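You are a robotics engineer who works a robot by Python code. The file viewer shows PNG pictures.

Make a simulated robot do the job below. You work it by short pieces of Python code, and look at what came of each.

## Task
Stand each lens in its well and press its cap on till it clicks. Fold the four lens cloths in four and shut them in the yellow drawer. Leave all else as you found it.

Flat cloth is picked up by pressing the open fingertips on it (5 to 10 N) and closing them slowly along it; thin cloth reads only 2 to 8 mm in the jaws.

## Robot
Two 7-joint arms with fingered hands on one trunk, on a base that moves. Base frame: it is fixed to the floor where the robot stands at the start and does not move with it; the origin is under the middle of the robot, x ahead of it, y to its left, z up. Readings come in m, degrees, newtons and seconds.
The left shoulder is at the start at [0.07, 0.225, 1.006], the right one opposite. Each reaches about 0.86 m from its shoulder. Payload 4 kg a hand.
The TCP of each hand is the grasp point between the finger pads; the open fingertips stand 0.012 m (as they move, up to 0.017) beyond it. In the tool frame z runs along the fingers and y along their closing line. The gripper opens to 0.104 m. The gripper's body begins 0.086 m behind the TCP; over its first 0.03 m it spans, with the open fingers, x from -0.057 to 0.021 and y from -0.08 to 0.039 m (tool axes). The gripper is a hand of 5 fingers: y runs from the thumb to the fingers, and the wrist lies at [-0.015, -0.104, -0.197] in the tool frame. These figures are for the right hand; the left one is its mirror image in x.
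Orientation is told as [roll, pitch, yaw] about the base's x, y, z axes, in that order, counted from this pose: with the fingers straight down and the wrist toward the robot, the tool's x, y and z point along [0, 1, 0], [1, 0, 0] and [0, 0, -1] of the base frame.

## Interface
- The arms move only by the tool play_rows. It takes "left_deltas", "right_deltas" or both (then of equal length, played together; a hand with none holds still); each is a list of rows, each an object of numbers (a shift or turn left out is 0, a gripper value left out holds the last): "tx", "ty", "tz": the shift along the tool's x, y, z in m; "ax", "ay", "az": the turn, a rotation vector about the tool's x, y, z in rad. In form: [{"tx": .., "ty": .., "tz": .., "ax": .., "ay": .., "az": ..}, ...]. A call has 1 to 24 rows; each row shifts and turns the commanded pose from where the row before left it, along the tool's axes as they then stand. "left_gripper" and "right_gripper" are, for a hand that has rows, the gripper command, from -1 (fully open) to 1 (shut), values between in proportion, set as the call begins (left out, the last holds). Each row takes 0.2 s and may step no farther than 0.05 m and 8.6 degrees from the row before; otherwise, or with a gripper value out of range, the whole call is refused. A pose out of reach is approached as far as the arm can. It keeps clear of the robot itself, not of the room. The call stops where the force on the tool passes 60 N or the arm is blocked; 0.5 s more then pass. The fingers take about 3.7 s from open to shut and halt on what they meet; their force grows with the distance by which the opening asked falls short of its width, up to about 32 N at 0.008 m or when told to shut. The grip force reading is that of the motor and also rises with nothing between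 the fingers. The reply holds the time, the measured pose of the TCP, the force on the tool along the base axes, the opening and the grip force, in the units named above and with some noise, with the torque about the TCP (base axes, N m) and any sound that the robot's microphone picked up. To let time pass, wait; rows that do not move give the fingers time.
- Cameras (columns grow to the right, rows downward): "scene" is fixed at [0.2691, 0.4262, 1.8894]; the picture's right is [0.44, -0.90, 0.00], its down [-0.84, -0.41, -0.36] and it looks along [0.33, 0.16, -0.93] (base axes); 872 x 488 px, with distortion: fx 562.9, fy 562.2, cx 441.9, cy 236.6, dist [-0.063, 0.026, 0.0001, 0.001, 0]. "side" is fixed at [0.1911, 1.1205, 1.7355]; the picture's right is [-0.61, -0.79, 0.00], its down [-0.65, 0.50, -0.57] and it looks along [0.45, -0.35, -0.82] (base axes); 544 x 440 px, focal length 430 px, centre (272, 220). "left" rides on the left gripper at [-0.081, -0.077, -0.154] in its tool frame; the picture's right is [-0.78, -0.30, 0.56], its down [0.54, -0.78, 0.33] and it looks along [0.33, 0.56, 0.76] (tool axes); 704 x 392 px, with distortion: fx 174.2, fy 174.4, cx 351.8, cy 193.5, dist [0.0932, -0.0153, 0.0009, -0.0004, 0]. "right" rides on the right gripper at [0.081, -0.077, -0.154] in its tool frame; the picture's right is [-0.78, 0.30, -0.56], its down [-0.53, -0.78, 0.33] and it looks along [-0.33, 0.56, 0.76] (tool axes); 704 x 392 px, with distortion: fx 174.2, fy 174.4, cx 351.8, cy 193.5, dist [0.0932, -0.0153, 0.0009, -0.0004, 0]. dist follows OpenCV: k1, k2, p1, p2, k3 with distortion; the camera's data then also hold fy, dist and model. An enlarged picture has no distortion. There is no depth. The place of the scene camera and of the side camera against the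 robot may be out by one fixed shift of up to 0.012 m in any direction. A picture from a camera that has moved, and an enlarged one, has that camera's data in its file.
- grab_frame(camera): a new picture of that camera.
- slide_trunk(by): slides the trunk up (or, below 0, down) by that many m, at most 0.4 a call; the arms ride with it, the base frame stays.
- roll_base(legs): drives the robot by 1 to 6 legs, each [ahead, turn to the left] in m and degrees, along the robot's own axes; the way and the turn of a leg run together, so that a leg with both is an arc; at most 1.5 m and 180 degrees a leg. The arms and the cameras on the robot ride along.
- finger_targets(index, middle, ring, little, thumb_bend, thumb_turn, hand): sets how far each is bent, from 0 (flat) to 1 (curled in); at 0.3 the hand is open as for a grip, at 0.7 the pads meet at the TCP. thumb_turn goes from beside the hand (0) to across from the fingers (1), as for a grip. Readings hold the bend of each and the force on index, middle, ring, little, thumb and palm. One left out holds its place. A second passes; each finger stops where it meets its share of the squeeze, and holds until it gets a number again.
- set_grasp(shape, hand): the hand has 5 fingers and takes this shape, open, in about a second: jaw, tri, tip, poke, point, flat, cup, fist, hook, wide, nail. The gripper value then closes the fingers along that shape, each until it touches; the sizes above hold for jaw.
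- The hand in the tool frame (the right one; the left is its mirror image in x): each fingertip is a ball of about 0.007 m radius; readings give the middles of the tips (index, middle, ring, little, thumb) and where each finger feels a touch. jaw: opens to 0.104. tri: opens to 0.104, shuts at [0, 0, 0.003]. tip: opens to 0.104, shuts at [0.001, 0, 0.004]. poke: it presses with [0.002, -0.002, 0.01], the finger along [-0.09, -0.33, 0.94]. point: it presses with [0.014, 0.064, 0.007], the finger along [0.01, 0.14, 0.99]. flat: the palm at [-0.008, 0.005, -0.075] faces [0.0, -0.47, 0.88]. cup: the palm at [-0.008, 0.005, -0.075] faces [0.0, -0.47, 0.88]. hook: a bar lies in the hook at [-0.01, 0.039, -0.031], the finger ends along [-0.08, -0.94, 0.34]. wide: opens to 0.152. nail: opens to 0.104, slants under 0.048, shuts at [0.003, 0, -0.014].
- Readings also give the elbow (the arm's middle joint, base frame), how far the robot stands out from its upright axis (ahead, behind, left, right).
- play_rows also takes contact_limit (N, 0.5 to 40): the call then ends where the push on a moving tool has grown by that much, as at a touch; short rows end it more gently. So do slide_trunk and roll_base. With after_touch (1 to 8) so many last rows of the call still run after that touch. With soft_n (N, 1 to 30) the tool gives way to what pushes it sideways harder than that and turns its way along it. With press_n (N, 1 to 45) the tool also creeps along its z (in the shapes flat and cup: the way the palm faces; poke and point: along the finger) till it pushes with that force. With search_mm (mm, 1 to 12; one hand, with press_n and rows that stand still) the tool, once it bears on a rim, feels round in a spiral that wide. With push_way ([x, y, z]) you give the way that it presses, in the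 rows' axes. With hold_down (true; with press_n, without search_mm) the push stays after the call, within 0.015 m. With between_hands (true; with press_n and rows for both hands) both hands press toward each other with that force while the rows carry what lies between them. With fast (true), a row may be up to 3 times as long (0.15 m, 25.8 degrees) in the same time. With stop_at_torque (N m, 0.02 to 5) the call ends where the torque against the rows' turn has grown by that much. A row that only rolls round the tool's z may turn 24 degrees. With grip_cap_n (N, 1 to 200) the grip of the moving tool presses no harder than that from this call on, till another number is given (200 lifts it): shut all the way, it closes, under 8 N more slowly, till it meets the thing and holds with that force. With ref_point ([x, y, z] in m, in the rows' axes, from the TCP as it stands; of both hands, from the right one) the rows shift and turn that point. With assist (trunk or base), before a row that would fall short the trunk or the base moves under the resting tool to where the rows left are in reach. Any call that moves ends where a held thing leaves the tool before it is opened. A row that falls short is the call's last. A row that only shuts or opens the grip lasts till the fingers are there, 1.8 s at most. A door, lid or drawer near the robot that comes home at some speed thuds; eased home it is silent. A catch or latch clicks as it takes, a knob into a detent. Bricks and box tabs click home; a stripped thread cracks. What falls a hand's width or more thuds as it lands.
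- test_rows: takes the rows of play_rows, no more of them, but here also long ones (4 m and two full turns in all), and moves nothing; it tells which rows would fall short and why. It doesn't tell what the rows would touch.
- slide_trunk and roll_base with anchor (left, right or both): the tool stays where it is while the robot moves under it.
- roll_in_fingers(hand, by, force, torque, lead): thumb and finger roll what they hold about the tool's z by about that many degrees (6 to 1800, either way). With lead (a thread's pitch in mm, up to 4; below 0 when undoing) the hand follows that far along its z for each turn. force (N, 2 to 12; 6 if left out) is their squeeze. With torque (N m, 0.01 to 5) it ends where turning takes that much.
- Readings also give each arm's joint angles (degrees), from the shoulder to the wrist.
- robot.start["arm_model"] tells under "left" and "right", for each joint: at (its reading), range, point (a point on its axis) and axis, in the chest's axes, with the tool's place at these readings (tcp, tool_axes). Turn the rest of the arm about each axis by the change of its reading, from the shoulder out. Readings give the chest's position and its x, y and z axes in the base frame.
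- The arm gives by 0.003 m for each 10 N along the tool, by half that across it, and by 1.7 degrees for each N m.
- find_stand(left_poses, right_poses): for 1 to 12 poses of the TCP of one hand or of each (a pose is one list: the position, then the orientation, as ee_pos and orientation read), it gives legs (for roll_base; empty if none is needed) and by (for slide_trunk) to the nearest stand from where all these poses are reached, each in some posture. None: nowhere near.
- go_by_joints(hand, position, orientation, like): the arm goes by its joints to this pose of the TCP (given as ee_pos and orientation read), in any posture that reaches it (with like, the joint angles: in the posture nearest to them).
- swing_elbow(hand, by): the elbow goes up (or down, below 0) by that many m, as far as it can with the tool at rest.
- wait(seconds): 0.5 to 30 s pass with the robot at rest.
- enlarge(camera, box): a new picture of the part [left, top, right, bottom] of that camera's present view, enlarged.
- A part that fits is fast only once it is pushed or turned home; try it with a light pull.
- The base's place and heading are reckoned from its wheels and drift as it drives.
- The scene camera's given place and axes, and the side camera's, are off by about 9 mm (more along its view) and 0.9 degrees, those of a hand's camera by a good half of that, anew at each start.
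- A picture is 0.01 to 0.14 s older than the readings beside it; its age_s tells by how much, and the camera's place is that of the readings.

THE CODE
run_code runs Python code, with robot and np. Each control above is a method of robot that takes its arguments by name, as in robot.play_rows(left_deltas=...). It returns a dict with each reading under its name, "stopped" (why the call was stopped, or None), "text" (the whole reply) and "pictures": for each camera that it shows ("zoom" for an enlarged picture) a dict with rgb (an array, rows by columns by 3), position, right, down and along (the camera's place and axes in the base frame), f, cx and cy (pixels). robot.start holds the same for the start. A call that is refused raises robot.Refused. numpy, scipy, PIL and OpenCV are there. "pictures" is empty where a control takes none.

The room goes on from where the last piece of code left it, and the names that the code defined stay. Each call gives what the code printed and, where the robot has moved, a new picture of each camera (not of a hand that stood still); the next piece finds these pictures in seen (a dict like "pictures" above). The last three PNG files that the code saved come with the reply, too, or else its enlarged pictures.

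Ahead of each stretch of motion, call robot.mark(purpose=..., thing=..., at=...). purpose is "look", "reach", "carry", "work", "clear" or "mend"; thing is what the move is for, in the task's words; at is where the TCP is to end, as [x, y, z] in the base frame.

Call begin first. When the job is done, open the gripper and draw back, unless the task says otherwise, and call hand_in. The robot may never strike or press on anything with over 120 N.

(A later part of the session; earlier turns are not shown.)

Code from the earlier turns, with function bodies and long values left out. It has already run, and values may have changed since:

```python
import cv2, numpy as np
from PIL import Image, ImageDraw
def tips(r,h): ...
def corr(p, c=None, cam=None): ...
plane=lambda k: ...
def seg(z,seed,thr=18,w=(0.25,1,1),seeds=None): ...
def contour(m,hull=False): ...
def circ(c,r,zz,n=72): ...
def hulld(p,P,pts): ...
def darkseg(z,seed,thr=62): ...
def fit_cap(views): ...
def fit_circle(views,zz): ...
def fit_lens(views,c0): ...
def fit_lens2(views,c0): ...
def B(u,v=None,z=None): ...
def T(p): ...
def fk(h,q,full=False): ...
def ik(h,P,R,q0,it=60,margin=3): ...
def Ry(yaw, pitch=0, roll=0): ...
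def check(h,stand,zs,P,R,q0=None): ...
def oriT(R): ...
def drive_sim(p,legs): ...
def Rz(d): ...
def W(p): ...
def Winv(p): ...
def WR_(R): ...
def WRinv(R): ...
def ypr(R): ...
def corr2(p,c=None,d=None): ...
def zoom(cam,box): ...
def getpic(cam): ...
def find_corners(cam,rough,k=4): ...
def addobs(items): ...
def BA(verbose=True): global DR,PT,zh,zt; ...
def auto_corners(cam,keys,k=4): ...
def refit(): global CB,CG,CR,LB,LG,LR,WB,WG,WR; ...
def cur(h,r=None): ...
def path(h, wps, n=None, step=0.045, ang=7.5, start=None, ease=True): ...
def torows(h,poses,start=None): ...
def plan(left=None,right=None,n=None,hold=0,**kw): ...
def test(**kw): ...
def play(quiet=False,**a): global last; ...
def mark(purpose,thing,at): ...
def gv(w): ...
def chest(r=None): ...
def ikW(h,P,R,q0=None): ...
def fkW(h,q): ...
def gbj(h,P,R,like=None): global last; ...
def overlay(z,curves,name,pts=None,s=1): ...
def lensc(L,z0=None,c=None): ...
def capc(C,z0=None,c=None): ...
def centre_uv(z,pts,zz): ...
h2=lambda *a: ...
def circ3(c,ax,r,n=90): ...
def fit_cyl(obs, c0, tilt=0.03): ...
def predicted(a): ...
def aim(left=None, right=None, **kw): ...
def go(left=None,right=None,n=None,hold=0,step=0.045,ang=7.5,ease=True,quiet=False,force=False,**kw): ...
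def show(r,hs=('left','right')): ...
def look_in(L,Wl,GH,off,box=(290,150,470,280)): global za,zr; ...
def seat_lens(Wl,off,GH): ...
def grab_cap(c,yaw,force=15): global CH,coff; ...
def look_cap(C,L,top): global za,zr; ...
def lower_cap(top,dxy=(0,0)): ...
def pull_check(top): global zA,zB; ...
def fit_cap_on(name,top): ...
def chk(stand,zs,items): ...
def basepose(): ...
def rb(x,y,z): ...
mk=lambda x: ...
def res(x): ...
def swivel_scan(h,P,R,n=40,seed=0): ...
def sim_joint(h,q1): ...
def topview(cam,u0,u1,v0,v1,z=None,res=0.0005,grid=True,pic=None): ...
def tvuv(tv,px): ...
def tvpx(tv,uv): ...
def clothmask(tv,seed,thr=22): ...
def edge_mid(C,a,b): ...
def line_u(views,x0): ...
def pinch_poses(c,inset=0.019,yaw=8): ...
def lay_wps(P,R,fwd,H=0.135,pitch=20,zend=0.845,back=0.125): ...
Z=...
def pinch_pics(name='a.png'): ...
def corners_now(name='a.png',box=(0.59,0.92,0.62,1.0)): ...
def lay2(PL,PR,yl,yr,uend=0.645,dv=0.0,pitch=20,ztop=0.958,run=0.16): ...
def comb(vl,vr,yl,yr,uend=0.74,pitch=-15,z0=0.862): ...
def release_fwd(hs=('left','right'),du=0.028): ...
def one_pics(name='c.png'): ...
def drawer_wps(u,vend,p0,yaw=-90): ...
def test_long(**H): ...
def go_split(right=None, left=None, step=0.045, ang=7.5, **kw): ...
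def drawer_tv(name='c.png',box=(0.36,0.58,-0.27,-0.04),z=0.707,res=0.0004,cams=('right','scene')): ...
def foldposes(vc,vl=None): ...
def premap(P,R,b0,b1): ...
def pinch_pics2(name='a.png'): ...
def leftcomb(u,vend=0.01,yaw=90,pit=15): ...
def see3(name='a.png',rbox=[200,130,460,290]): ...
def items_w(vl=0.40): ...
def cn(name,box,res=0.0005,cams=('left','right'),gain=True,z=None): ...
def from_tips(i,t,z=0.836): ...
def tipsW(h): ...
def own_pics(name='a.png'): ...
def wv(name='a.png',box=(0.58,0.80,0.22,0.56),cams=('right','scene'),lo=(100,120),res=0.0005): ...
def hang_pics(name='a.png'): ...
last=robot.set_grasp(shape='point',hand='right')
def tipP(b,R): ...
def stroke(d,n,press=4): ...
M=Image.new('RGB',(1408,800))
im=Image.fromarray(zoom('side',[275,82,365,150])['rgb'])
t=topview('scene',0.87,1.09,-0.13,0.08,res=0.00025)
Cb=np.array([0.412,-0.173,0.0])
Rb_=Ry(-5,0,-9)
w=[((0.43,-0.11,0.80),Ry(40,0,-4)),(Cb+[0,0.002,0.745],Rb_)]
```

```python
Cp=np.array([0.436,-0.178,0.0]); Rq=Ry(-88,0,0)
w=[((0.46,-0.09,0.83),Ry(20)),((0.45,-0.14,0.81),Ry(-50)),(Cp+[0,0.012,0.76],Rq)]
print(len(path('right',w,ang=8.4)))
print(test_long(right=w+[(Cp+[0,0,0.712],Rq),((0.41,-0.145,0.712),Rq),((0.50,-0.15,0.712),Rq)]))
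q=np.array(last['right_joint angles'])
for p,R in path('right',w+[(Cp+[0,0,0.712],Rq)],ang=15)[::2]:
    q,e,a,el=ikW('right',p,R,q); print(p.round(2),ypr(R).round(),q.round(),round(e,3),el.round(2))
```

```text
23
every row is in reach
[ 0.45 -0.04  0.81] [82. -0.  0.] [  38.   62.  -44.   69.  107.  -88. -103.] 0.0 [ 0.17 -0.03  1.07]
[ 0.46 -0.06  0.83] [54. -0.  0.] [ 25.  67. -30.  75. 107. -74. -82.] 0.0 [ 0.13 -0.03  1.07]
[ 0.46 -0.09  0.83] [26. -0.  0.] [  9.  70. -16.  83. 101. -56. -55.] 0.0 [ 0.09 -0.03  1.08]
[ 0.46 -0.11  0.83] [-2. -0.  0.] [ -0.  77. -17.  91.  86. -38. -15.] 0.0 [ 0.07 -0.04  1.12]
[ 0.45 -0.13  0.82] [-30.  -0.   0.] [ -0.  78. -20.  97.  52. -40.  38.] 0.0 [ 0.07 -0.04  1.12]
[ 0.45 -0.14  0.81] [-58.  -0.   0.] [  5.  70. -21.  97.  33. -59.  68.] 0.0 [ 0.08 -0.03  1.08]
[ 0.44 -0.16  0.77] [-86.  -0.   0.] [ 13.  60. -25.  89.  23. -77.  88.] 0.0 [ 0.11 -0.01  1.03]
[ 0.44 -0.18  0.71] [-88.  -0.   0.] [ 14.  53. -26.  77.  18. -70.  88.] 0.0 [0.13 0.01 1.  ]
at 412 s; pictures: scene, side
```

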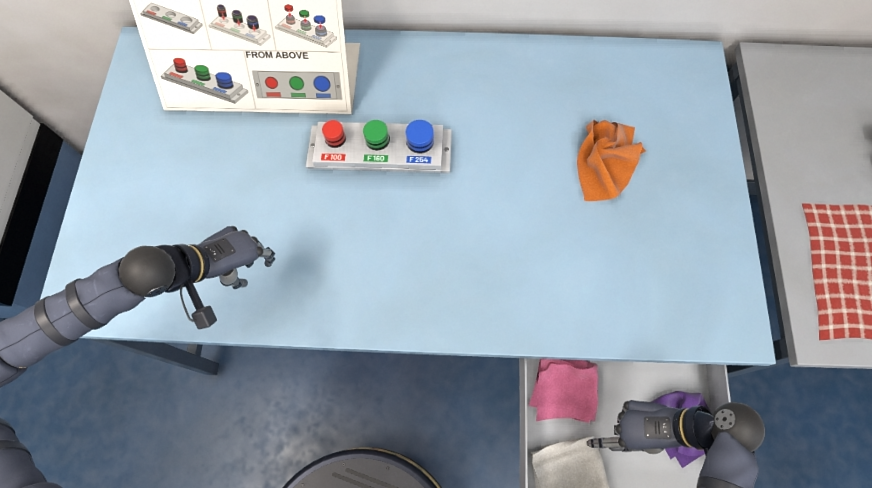

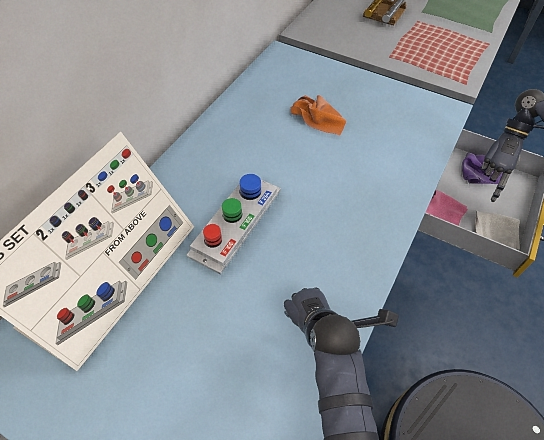

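```python
mark('mend','purple lens cloth',Cp+[0,0.012,0.76])
last=robot.set_grasp(shape='tip',hand='right')
go(right=w,ang=8.2,right_gripper=gv(0.044))
cn('a.png',(0.36,0.58,-0.26,-0.06),res=0.0003,cams=('right','scene'),z=0.704)
Image.fromarray(zoom('right',[220,140,420,290])['rgb']).save('b.png')
```

```text
t 419.0 stopped None
  right pos [ 0.4356 -0.1666  0.7604] ypr [-88.2  -0.    0.2] F [0.9, 0.1, 1.3] w 0.0437 g 0.1 [0.0, 0.1, 0.0, 0.0, 0.0, 0.1] elb [0.12 0.01 1.  ] q [ 10.  53. -15.  86.  17. -78.  83.]
at 419 s; pictures: scene, right, side, a.png, b.png
```

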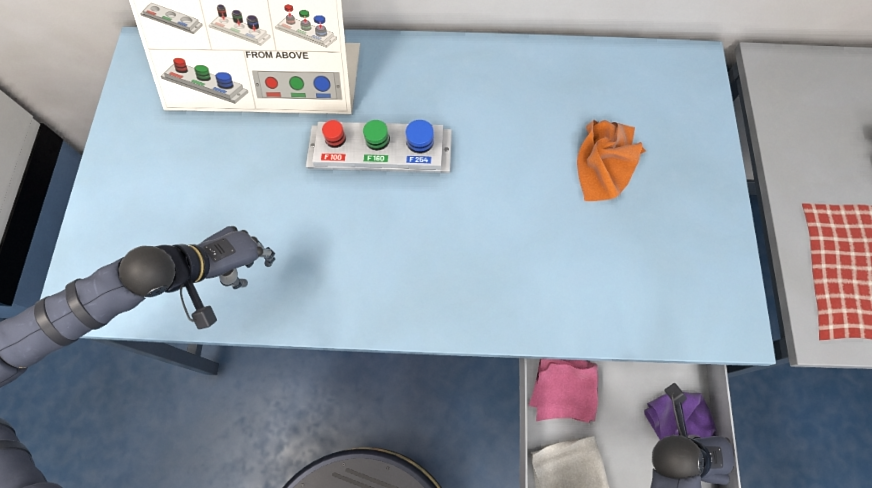

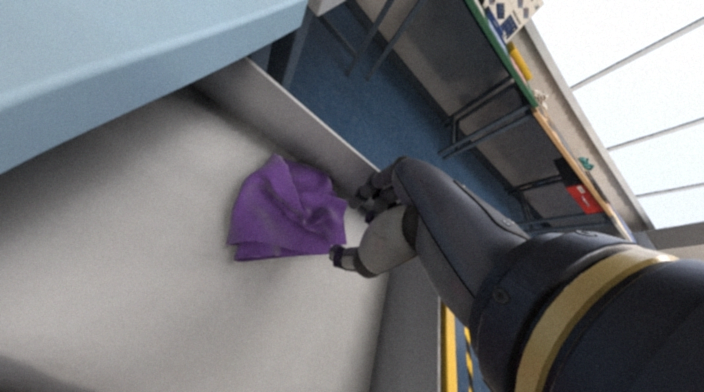

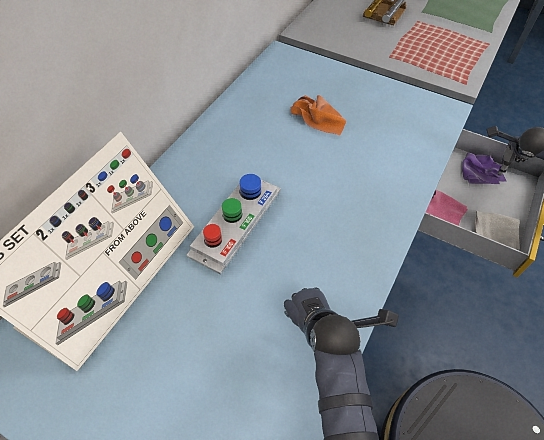

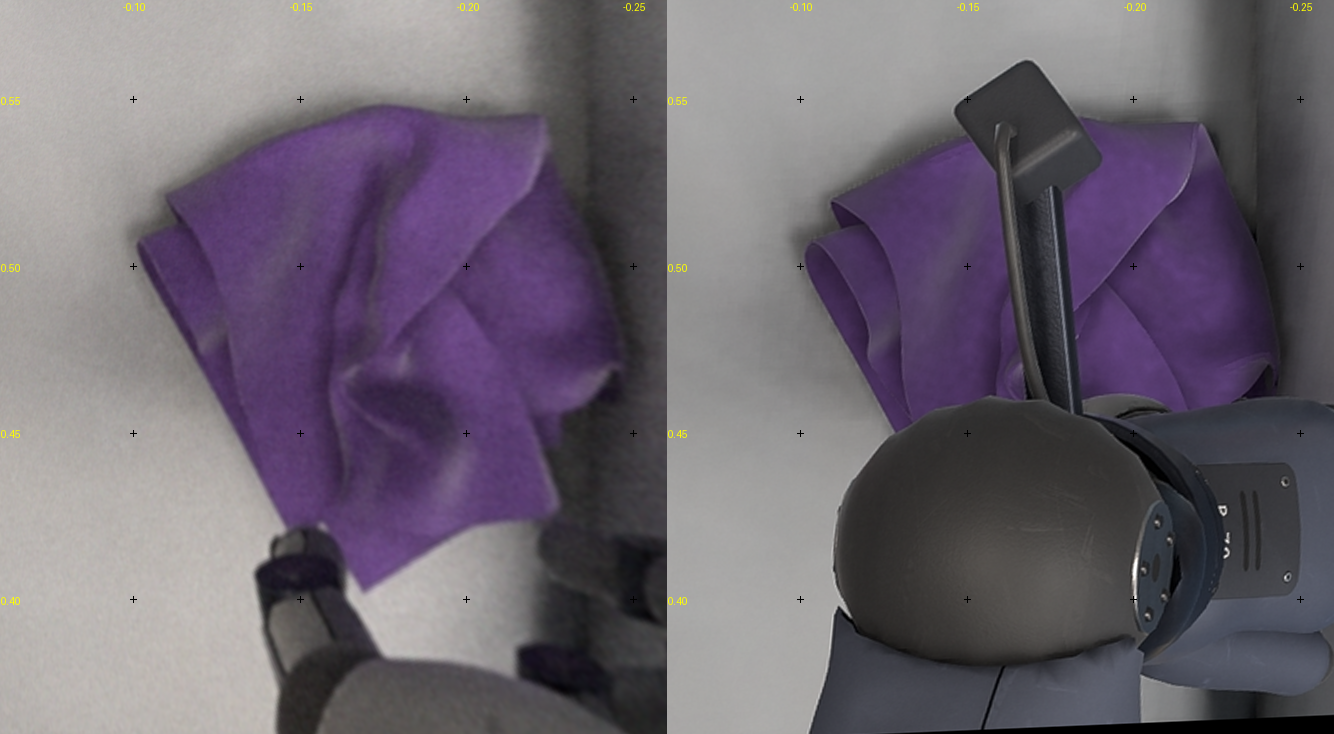

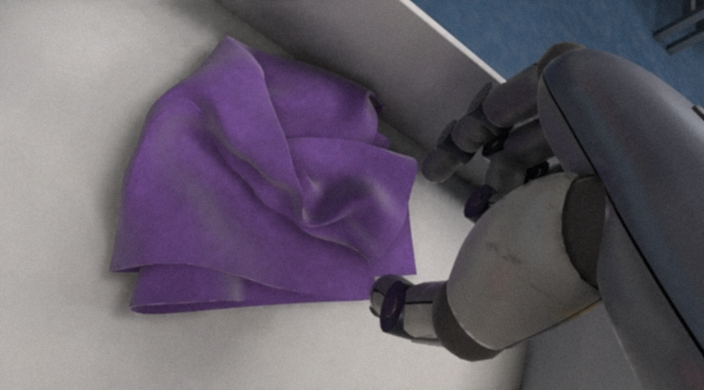

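```python
th=np.array(last['right_fingertips'][4]); Rq=Ry(-88,14,0)
P=np.array([0.431,-0.149,0.7135])-Rq@th; print(P)
mark('mend','purple lens cloth',P+[0,0.065,0])
go(right=[(P+[0,0,0.02],Rq),(P,Rq)],step=0.015,quiet=True)
play(right_deltas=Z*5,press_n=5); print(tipsW('right')[[0,4]].round(4))
stroke((0.004,0.066),10,press=4.5); print(tipsW('right')[[0,4]].round(4))
cn('a.png',(0.36,0.58,-0.26,-0.04),res=0.00033,cams=('right','scene'),z=0.704)
Image.fromarray(zoom('right',[220,140,420,290])['rgb']).save('b.png')
```

```text
[ 0.4321 -0.1771  0.7229]
t 421.6 stopped None
  right pos [ 0.4322 -0.1781  0.721 ] ypr [-88.3  14.    0.3] F [2.2, 0.5, 3.8] w 0.0431 g 0.1 [0.0, 0.0, 0.0, 0.1, 0.0, 0.0] elb [0.12 0.03 0.97] q [  8.  48. -21.  82.  -4. -74.  94.]
[[ 0.4325 -0.2064  0.7245]
 [ 0.4312 -0.15    0.7116]]
t 424.1 stopped None
  right pos [ 0.4366 -0.1151  0.7207] ypr [-88.4  14.    0.5] F [0.8, -2.4, 12.4] w 0.0412 g 0.1 [0.1, 0.0, 0.0, 0.1, 0.0, 0.0] elb [0.11 0.05 0.95] q [  5.  44. -22.  91.  -8. -82.  97.]
[[ 0.4369 -0.1434  0.7242]
 [ 0.4354 -0.0875  0.7094]]
at 424 s; pictures: scene, right, side, a.png, b.png
```

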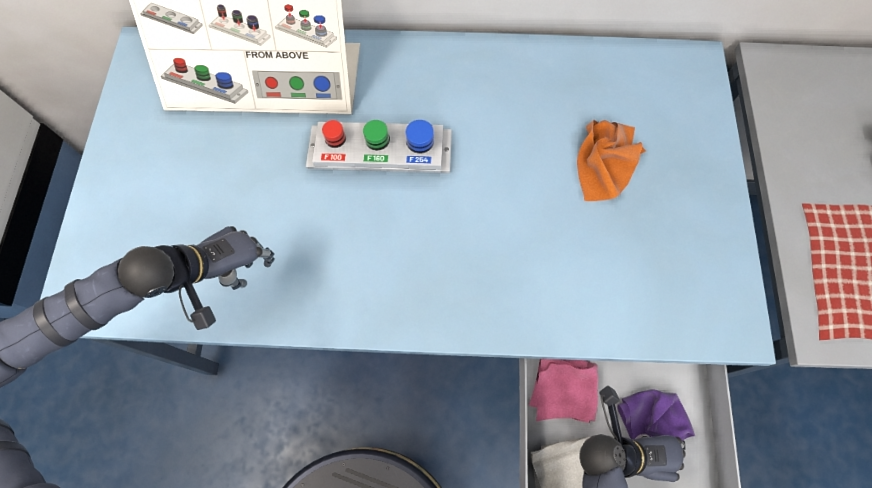

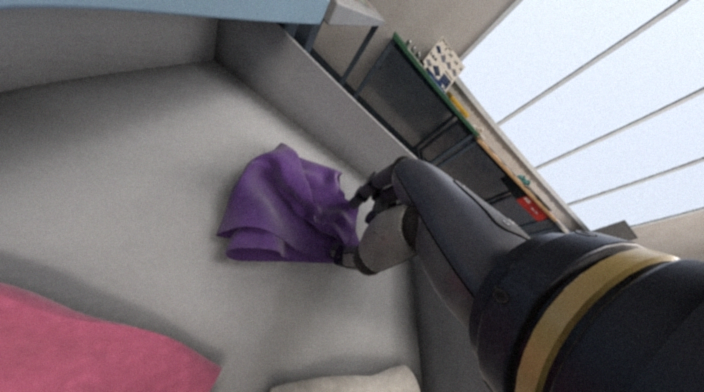

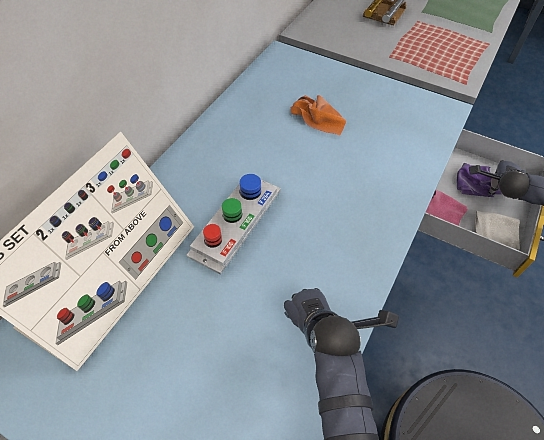

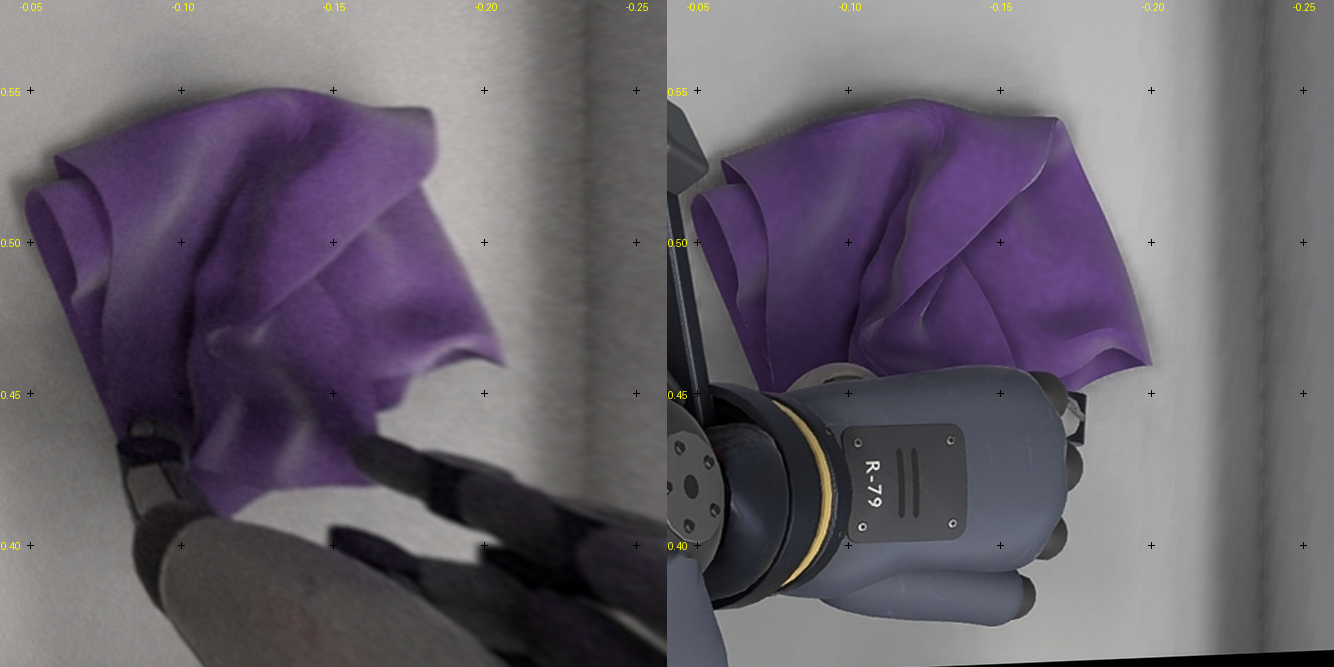

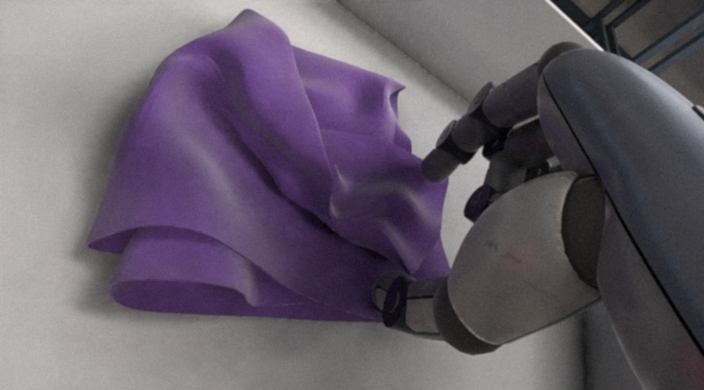

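```python
P=np.array([0.433,-0.1125,0.7168]); Rq=Ry(-88,2.5,0)
mark('mend','purple lens cloth',P)
p,R=cur('right')
go(right=[(p+[-0.001,0.001,0.006],Ry(-88,9)),(P,Rq)],n=3,right_gripper=gv(0.036))
print(tipsW('right')[[0,4]].round(4))
Image.fromarray(zoom('right',[270,165,390,275])['rgb']).save('a.png')
play(right_deltas=Z*2,right_gripper=gv(0.016),grip_cap_n=7)
Image.fromarray(zoom('right',[270,165,390,275])['rgb']).save('b.png')
```

```text
t 425.2 stopped None
  right pos [ 0.433  -0.1123  0.7169] ypr [-87.8   2.5  -0.5] F [1.4, 0.8, 0.0] w 0.0375 g 0.0 [0.0, 0.0, 0.0, 0.1, 0.0, 0.1] elb [0.11 0.04 0.96] q [  5.  46. -17.  90.   6. -80.  89.]
[[ 0.4346 -0.1358  0.7154]
 [ 0.4316 -0.0882  0.713 ]]
t 426.9 stopped None
  right pos [ 0.4328 -0.1126  0.7171] ypr [-87.8   2.6  -0.5] F [0.8, 0.4, 0.3] w 0.0136 g 3.2 [0.1, 0.0, 0.0, 0.1, 0.1, 0.0] elb [0.11 0.04 0.96] q [  5.  46. -17.  90.   6. -80.  89.]
at 427 s; pictures: scene, right, side, a.png, b.png
```

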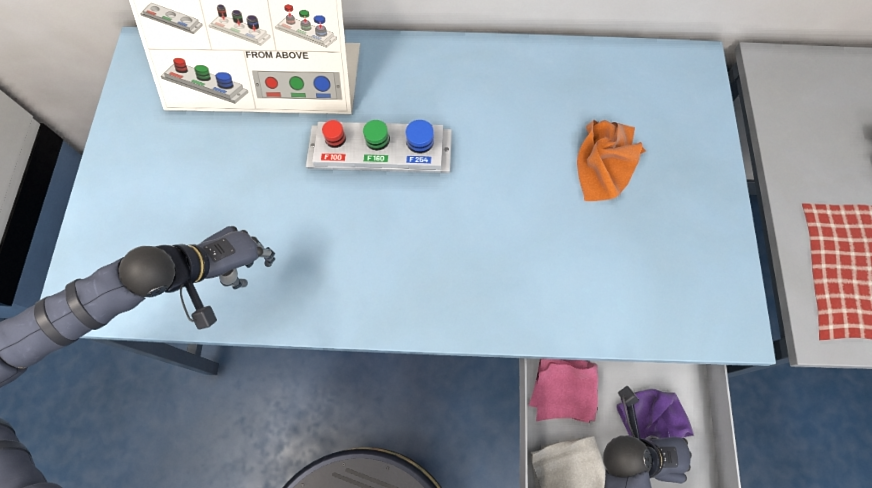

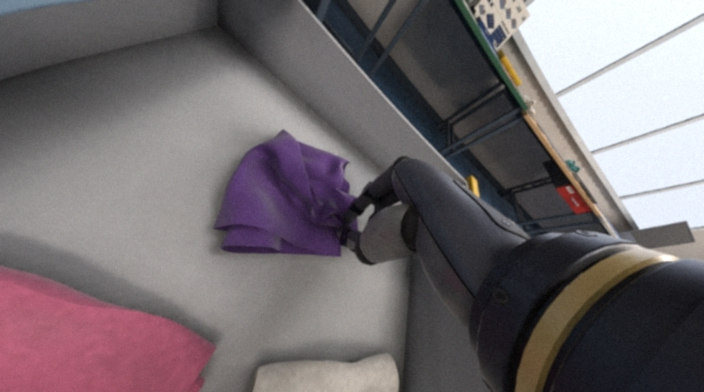

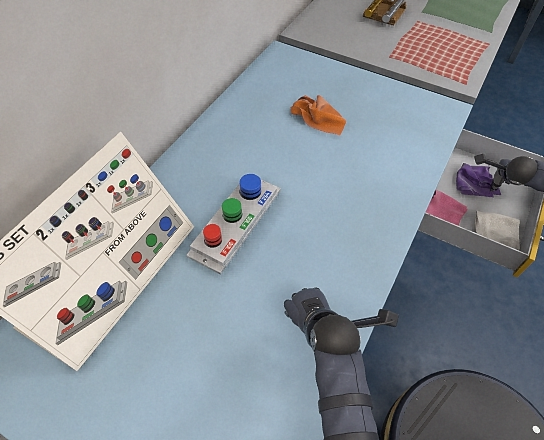

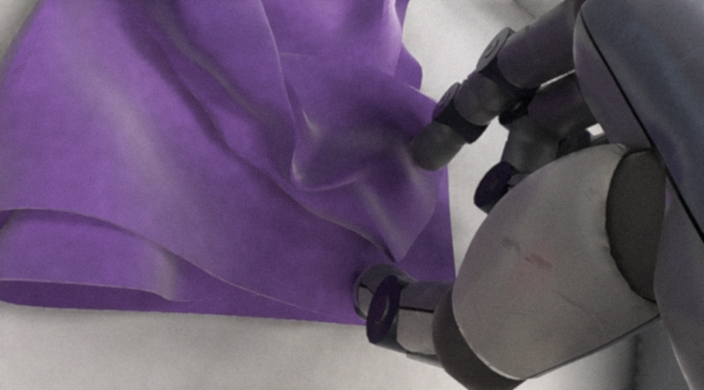

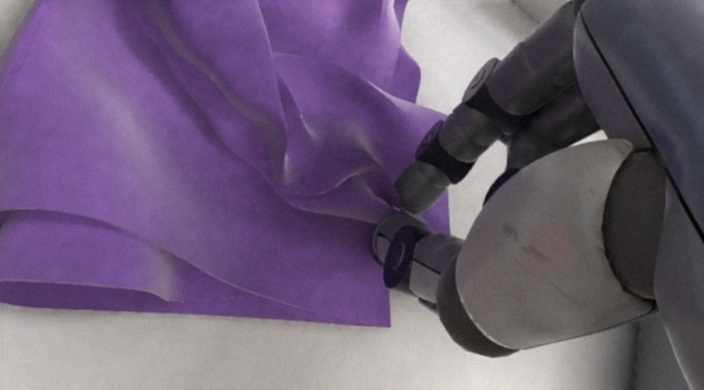

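```python
play(right_deltas=Z*3,right_gripper=1,grip_cap_n=12)
p,R=cur('right')
go(right=[(p+[0.001,-0.004,0.016],None),(p+[0.006,-0.022,0.036],Ry(-88,6))],step=0.01,hold=1)
Image.fromarray(zoom('right',[220,140,420,290])['rgb']).save('b.png')
Image.fromarray(zoom('side',[448,145,530,211])['rgb']).save('a.png')
```

```text
t 428.1 stopped None
  right pos [ 0.4328 -0.1126  0.7171] ypr [-87.8   2.6  -0.5] F [1.0, 0.3, 0.1] w 0.0087 g 11.8 [0.1, 0.0, 0.0, 0.0, 0.0, 0.0] elb [0.11 0.04 0.96] q [  5.  46. -17.  90.   6. -80.  89.]
t 429.7 stopped None
  right pos [ 0.4391 -0.1348  0.7532] ypr [-87.8   5.8   0.1] F [1.1, 0.9, -0.5] w 0.0087 g 12.2 [0.0, 0.1, 0.0, 0.1, 0.1, 0.0] elb [0.11 0.03 0.97] q [  6.  49. -16.  92.   6. -82.  88.]
at 430 s; pictures: scene, right, side, b.png, a.png
```

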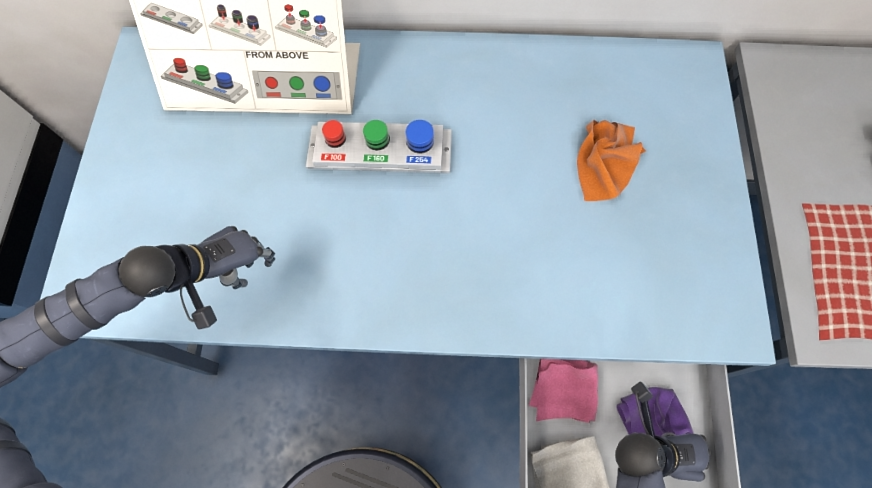

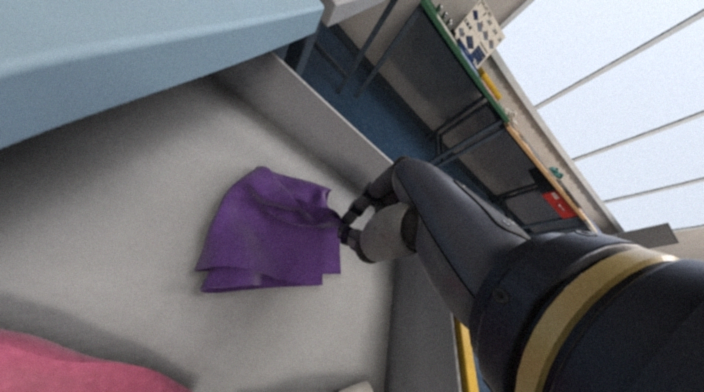

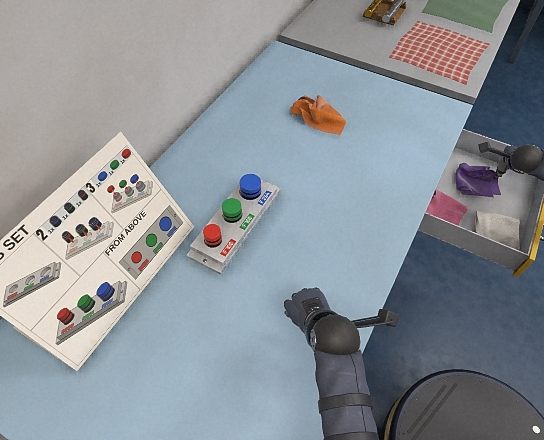

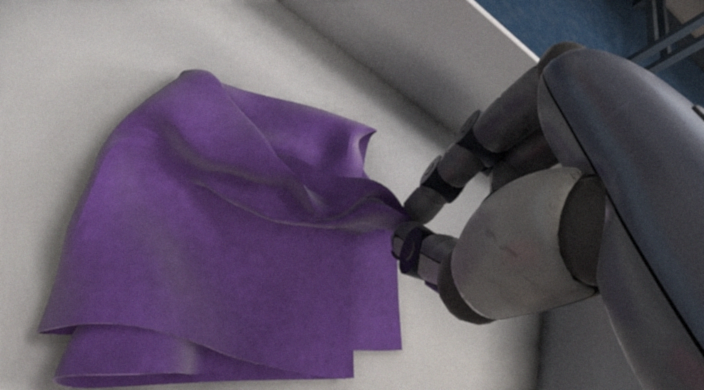

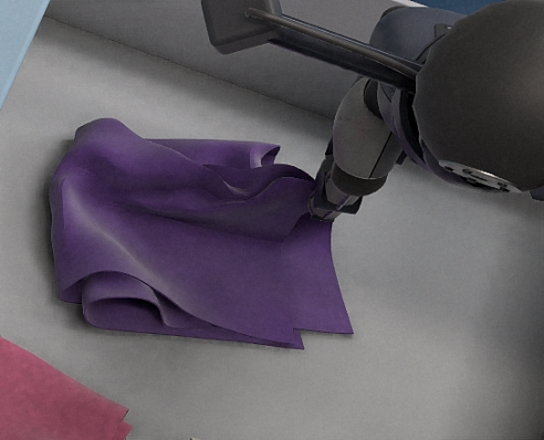

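```python
mark('mend','purple lens cloth',(0.456,-0.194,0.728))
go(right=[((0.444,-0.16,0.762),Ry(-84,11)),((0.451,-0.185,0.748),Ry(-80,15)),((0.455,-0.194,0.730),Ry(-78,16))],step=0.012,hold=1)
cn('a.png',(0.36,0.58,-0.26,-0.04),res=0.00033,cams=('right','side'),z=0.704)
Image.fromarray(zoom('right',[200,140,420,310])['rgb']).save('b.png')
```

```text
t 431.7 stopped None
  right pos [ 0.4554 -0.1935  0.7298] ypr [-78.5  16.1   0.1] F [2.1, -0.7, -0.3] w 0.0087 g 12.1 [0.1, 0.1, 0.0, 0.0, 0.1, 0.1] elb [0.12 0.02 0.98] q [  8.  49. -21.  80.  -5. -64.  88.]
at 432 s; pictures: scene, right, side, a.png, b.png
```

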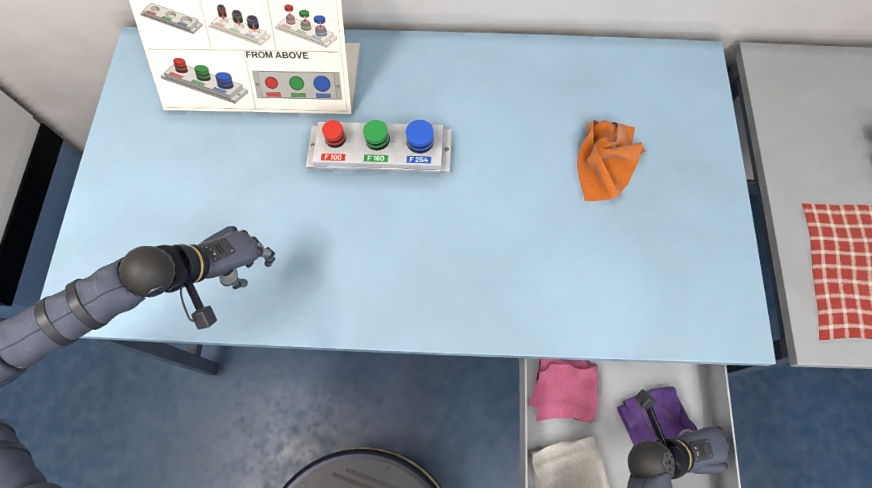

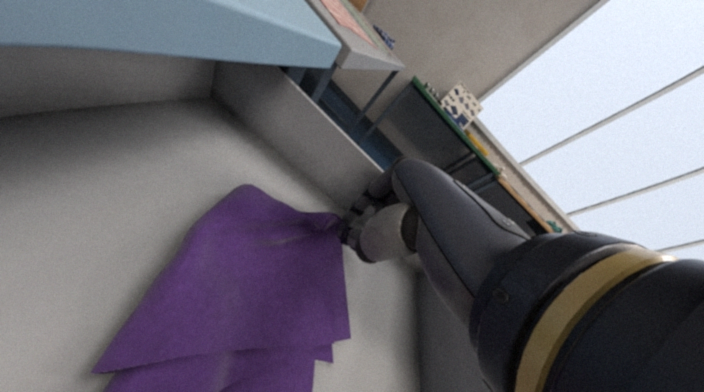

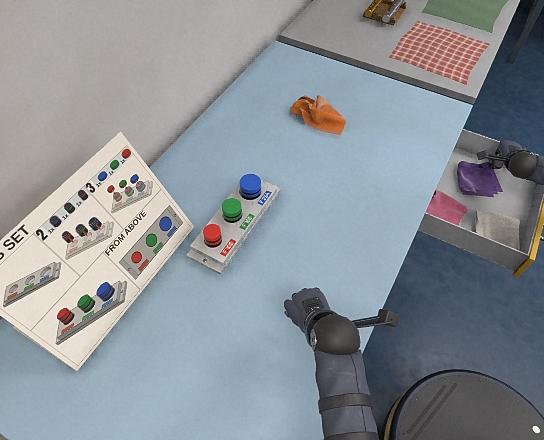

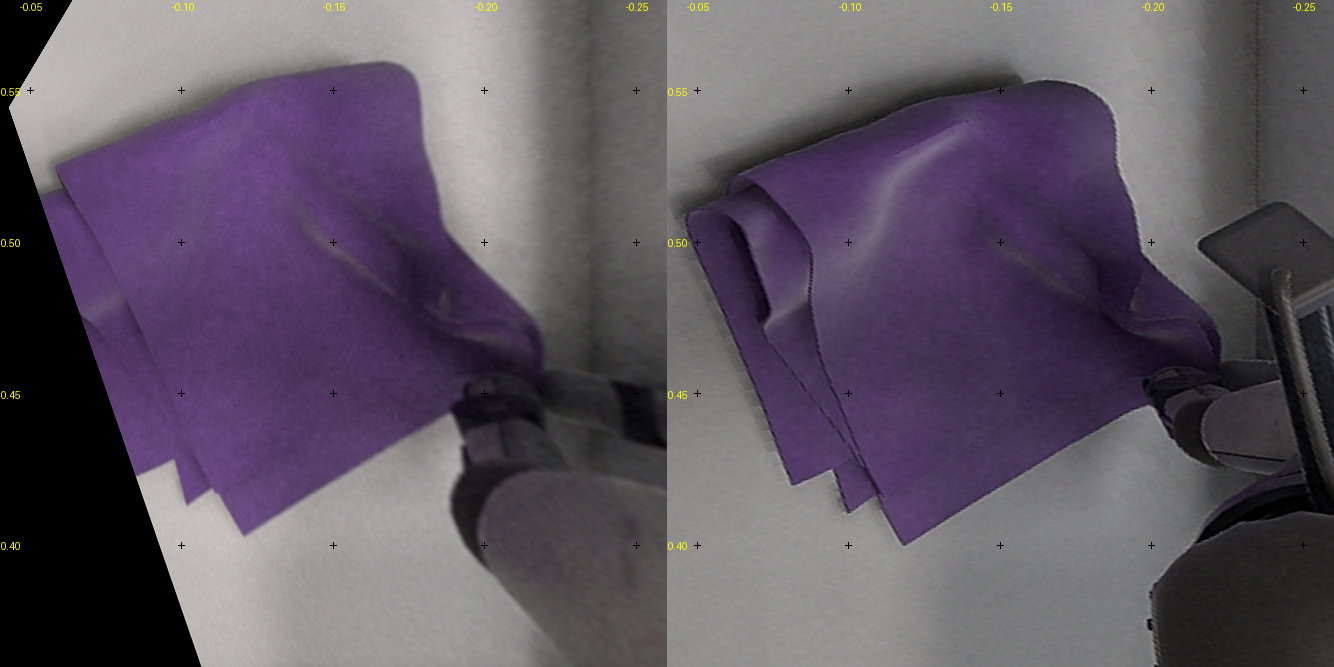

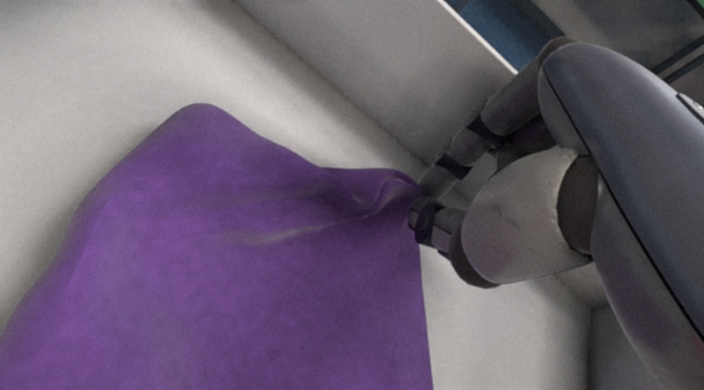

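```python
p,R=cur('right')
go(right=[((0.452,-0.189,0.719),Ry(-78,18))],step=0.008,quiet=True)
mark('clear','purple lens cloth',(0.425,-0.12,0.755))
play(right_deltas=Z*2,right_gripper=gv(0.018),quiet=True)
go(right=[((0.454,-0.196,0.722),Ry(-78,20)),((0.453,-0.194,0.75),Ry(-80,16)),((0.435,-0.15,0.765),Ry(-95,6)),((0.421,-0.108,0.748),Ry(-108,0))],step=0.02,right_gripper=gv(0.03))
cn('a.png',(0.36,0.58,-0.26,-0.03),res=0.00033,cams=('right','side'),z=0.703)
Image.fromarray(zoom('right',[200,120,420,290])['rgb']).save('b.png')
```

```text
t 436.3 stopped None
  right pos [ 0.4211 -0.1088  0.748 ] ypr [-107.7    0.1    0.1] F [-0.2, 0.1, -0.4] w 0.0291 g 0.1 [0.0, 0.1, 0.1, 0.0, 0.0, 0.0] elb [0.13 0.05 0.95] q [  9.  43. -12.  91.   7. -97.  98.]
at 436 s; pictures: scene, right, side, a.png, b.png
```

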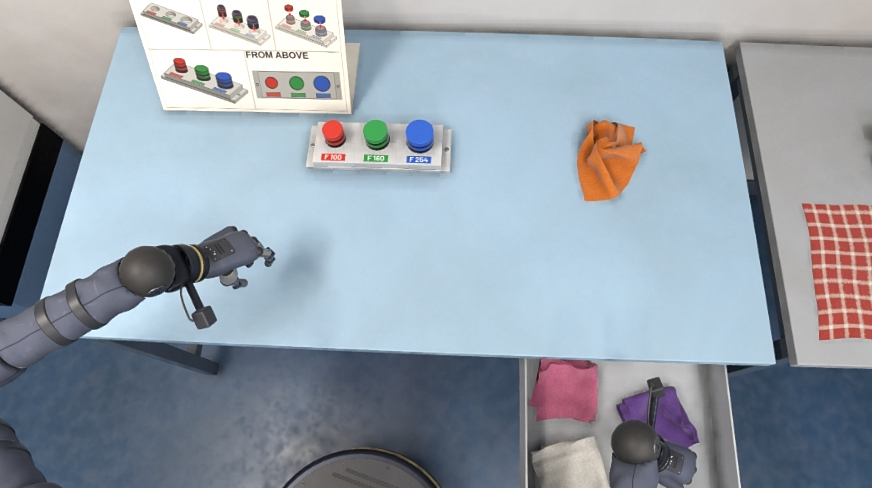

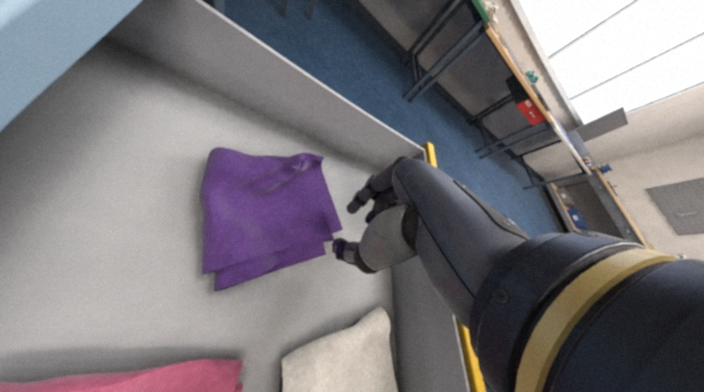

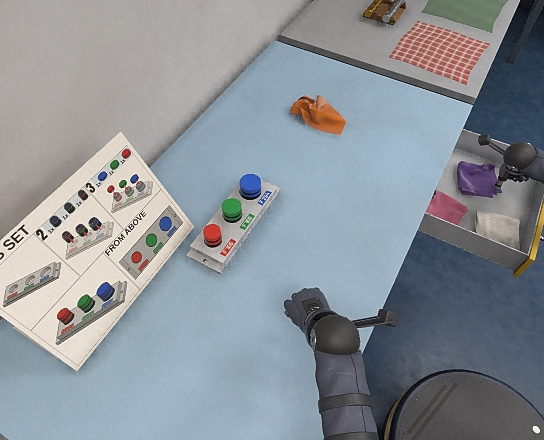

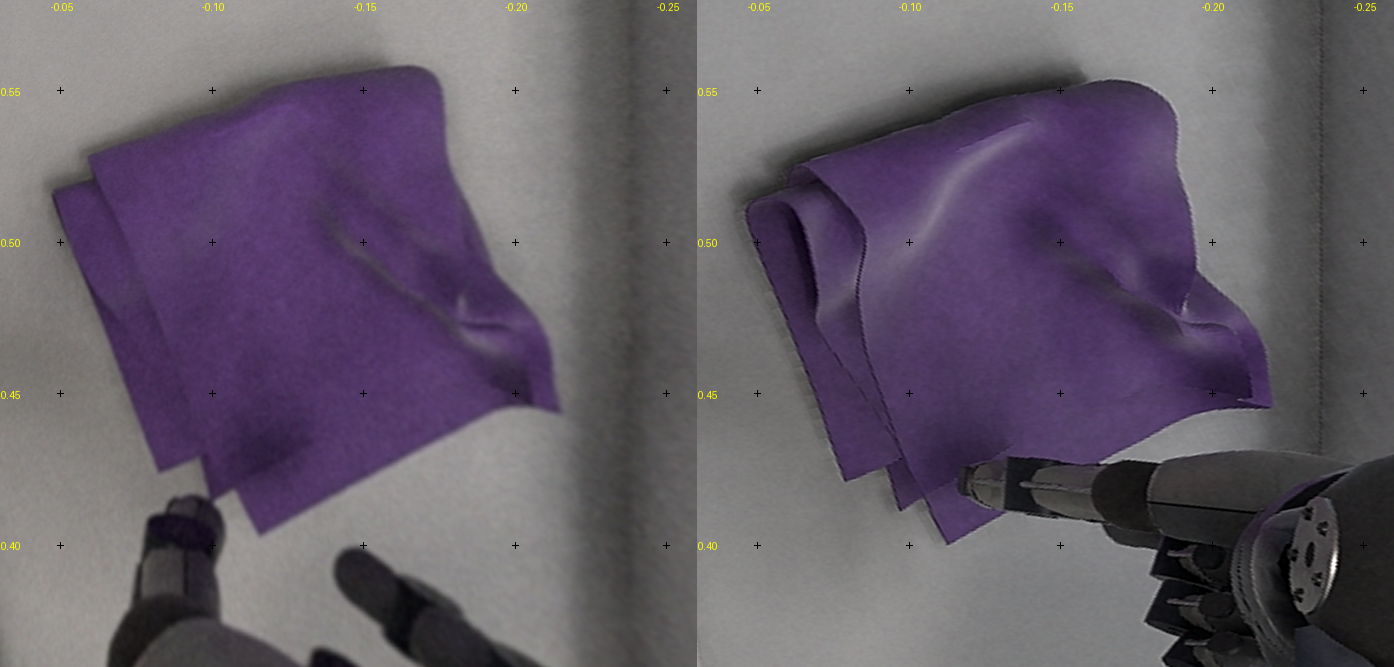

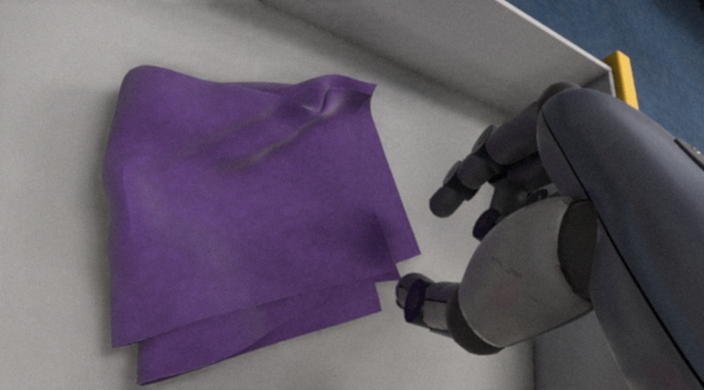

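```python
C,yw,wd=from_tips(np.array([0.411,-0.119]),np.array([0.431,-0.0865]),z=0.7135); print(C,yw,wd)
mark('mend','purple lens cloth',C)
go(right=[(C+[0,0,0.012],Ry(yw,0.8)),(C,None)],step=0.012,right_gripper=gv(wd),quiet=True)
play(right_deltas=Z*5,press_n=6); print(tipsW('right')[[0,4]].round(4))
Image.fromarray(zoom('right',[270,165,390,275])['rgb']).save('a.png')
play(right_deltas=[{'ty':-0.002}]*4,right_gripper=gv(0.008),press_n=6,grip_cap_n=7); print(tipsW('right')[[0,4]].round(4))
Image.fromarray(zoom('right',[270,165,390,275])['rgb']).save('b.png')
```

```text
[ 0.421  -0.1027  0.7135] -121.60750224624894 0.023660843806184384
t 439.1 stopped None
  right pos [ 0.4207 -0.1038  0.7108] ypr [-121.5    0.6    0. ] F [0.2, 0.2, 5.8] w 0.0164 g 1.5 [1.8, 0.1, 0.0, 0.1, 0.3, 0.0] elb [0.16 0.07 0.93] q [  13.   36.  -13.   81.    1. -100.  107.]
[[ 0.4167 -0.1124  0.7084]
 [ 0.4276 -0.0958  0.7104]]
t 440.4 stopped None
  right pos [ 0.4243 -0.097   0.7112] ypr [-121.5    0.7    0. ] F [1.9, -3.8, 6.9] w 0.009 g 6.6 [3.4, 0.0, 0.1, 0.1, 0.0, 0.0] elb [0.17 0.07 0.93] q [  13.   35.  -13.   81.    1. -101.  107.]
[[ 0.4226 -0.1033  0.7085]
 [ 0.4288 -0.0922  0.7097]]
at 440 s; pictures: scene, right, side, a.png, b.png
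```

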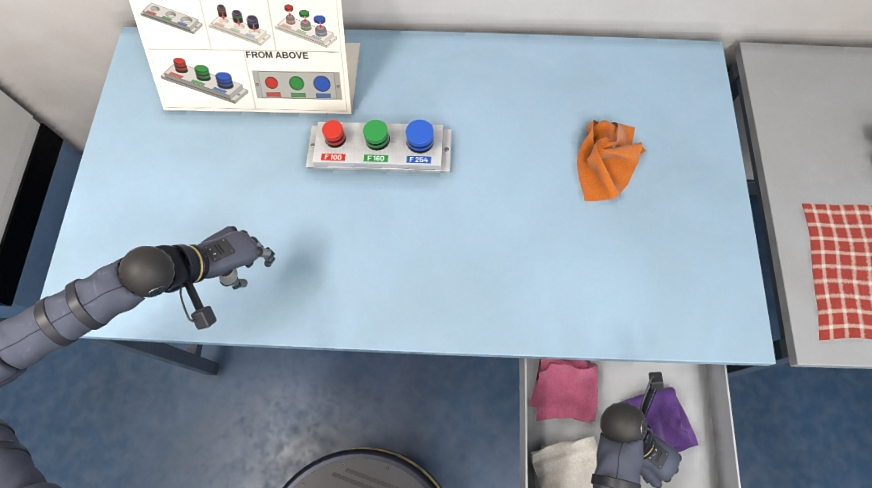

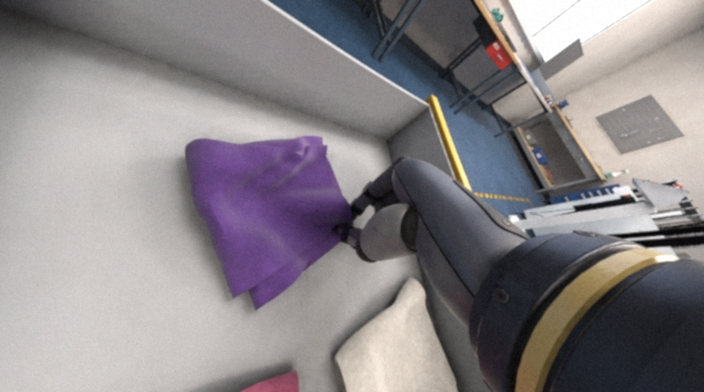

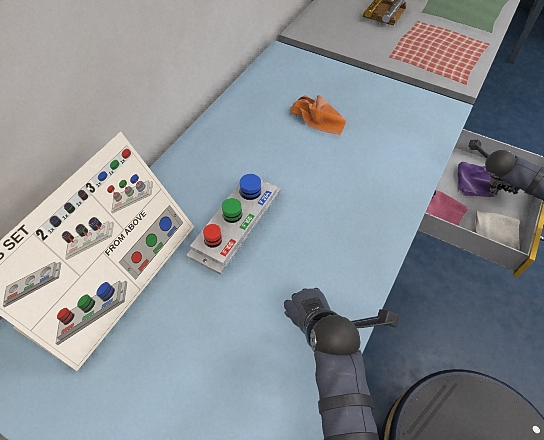

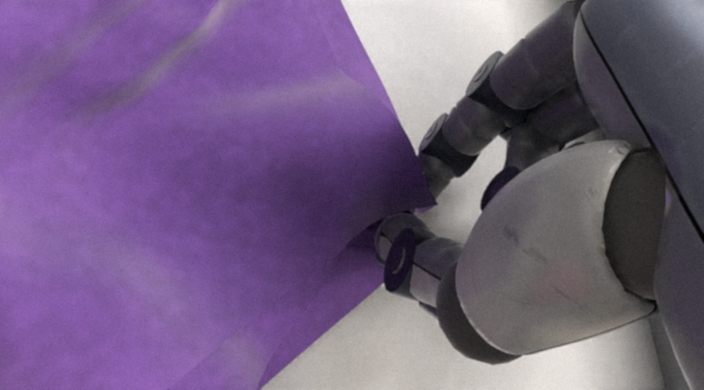

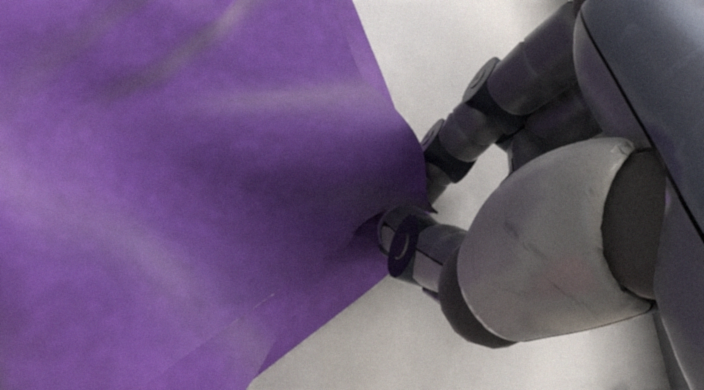

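```python
p,R=cur('right')
mark('clear','purple lens cloth',(0.468,-0.14,0.75))
go(right=[(p+[0,0,0.005],None)],n=1,quiet=True)
play(right_deltas=Z*2,right_gripper=gv(0.02),quiet=True)
go(right=[(p+[-0.008,0.002,0.02],None),(p+[0.0,-0.004,0.045],Ry(-108)),((0.455,-0.13,0.757),Ry(-78))],step=0.02,right_gripper=gv(0.055))
cn('a.png',(0.36,0.58,-0.26,-0.03),res=0.00033,cams=('right','side'),z=0.703)
Image.fromarray(zoom('right',[220,140,440,310])['rgb']).save('b.png')
```

```text
t 444.4 stopped None
  right pos [ 0.4556 -0.1308  0.7576] ypr [-78.4  -0.   -0.2] F [0.6, 0.7, 0.7] w 0.0542 g 0.1 [0.1, 0.0, 0.1, 0.1, 0.0, 0.0] elb [0.12 0.02 0.98] q [  8.  50. -14.  91.  14. -77.  76.]
at 444 s; pictures: scene, right, side, a.png, b.png
```

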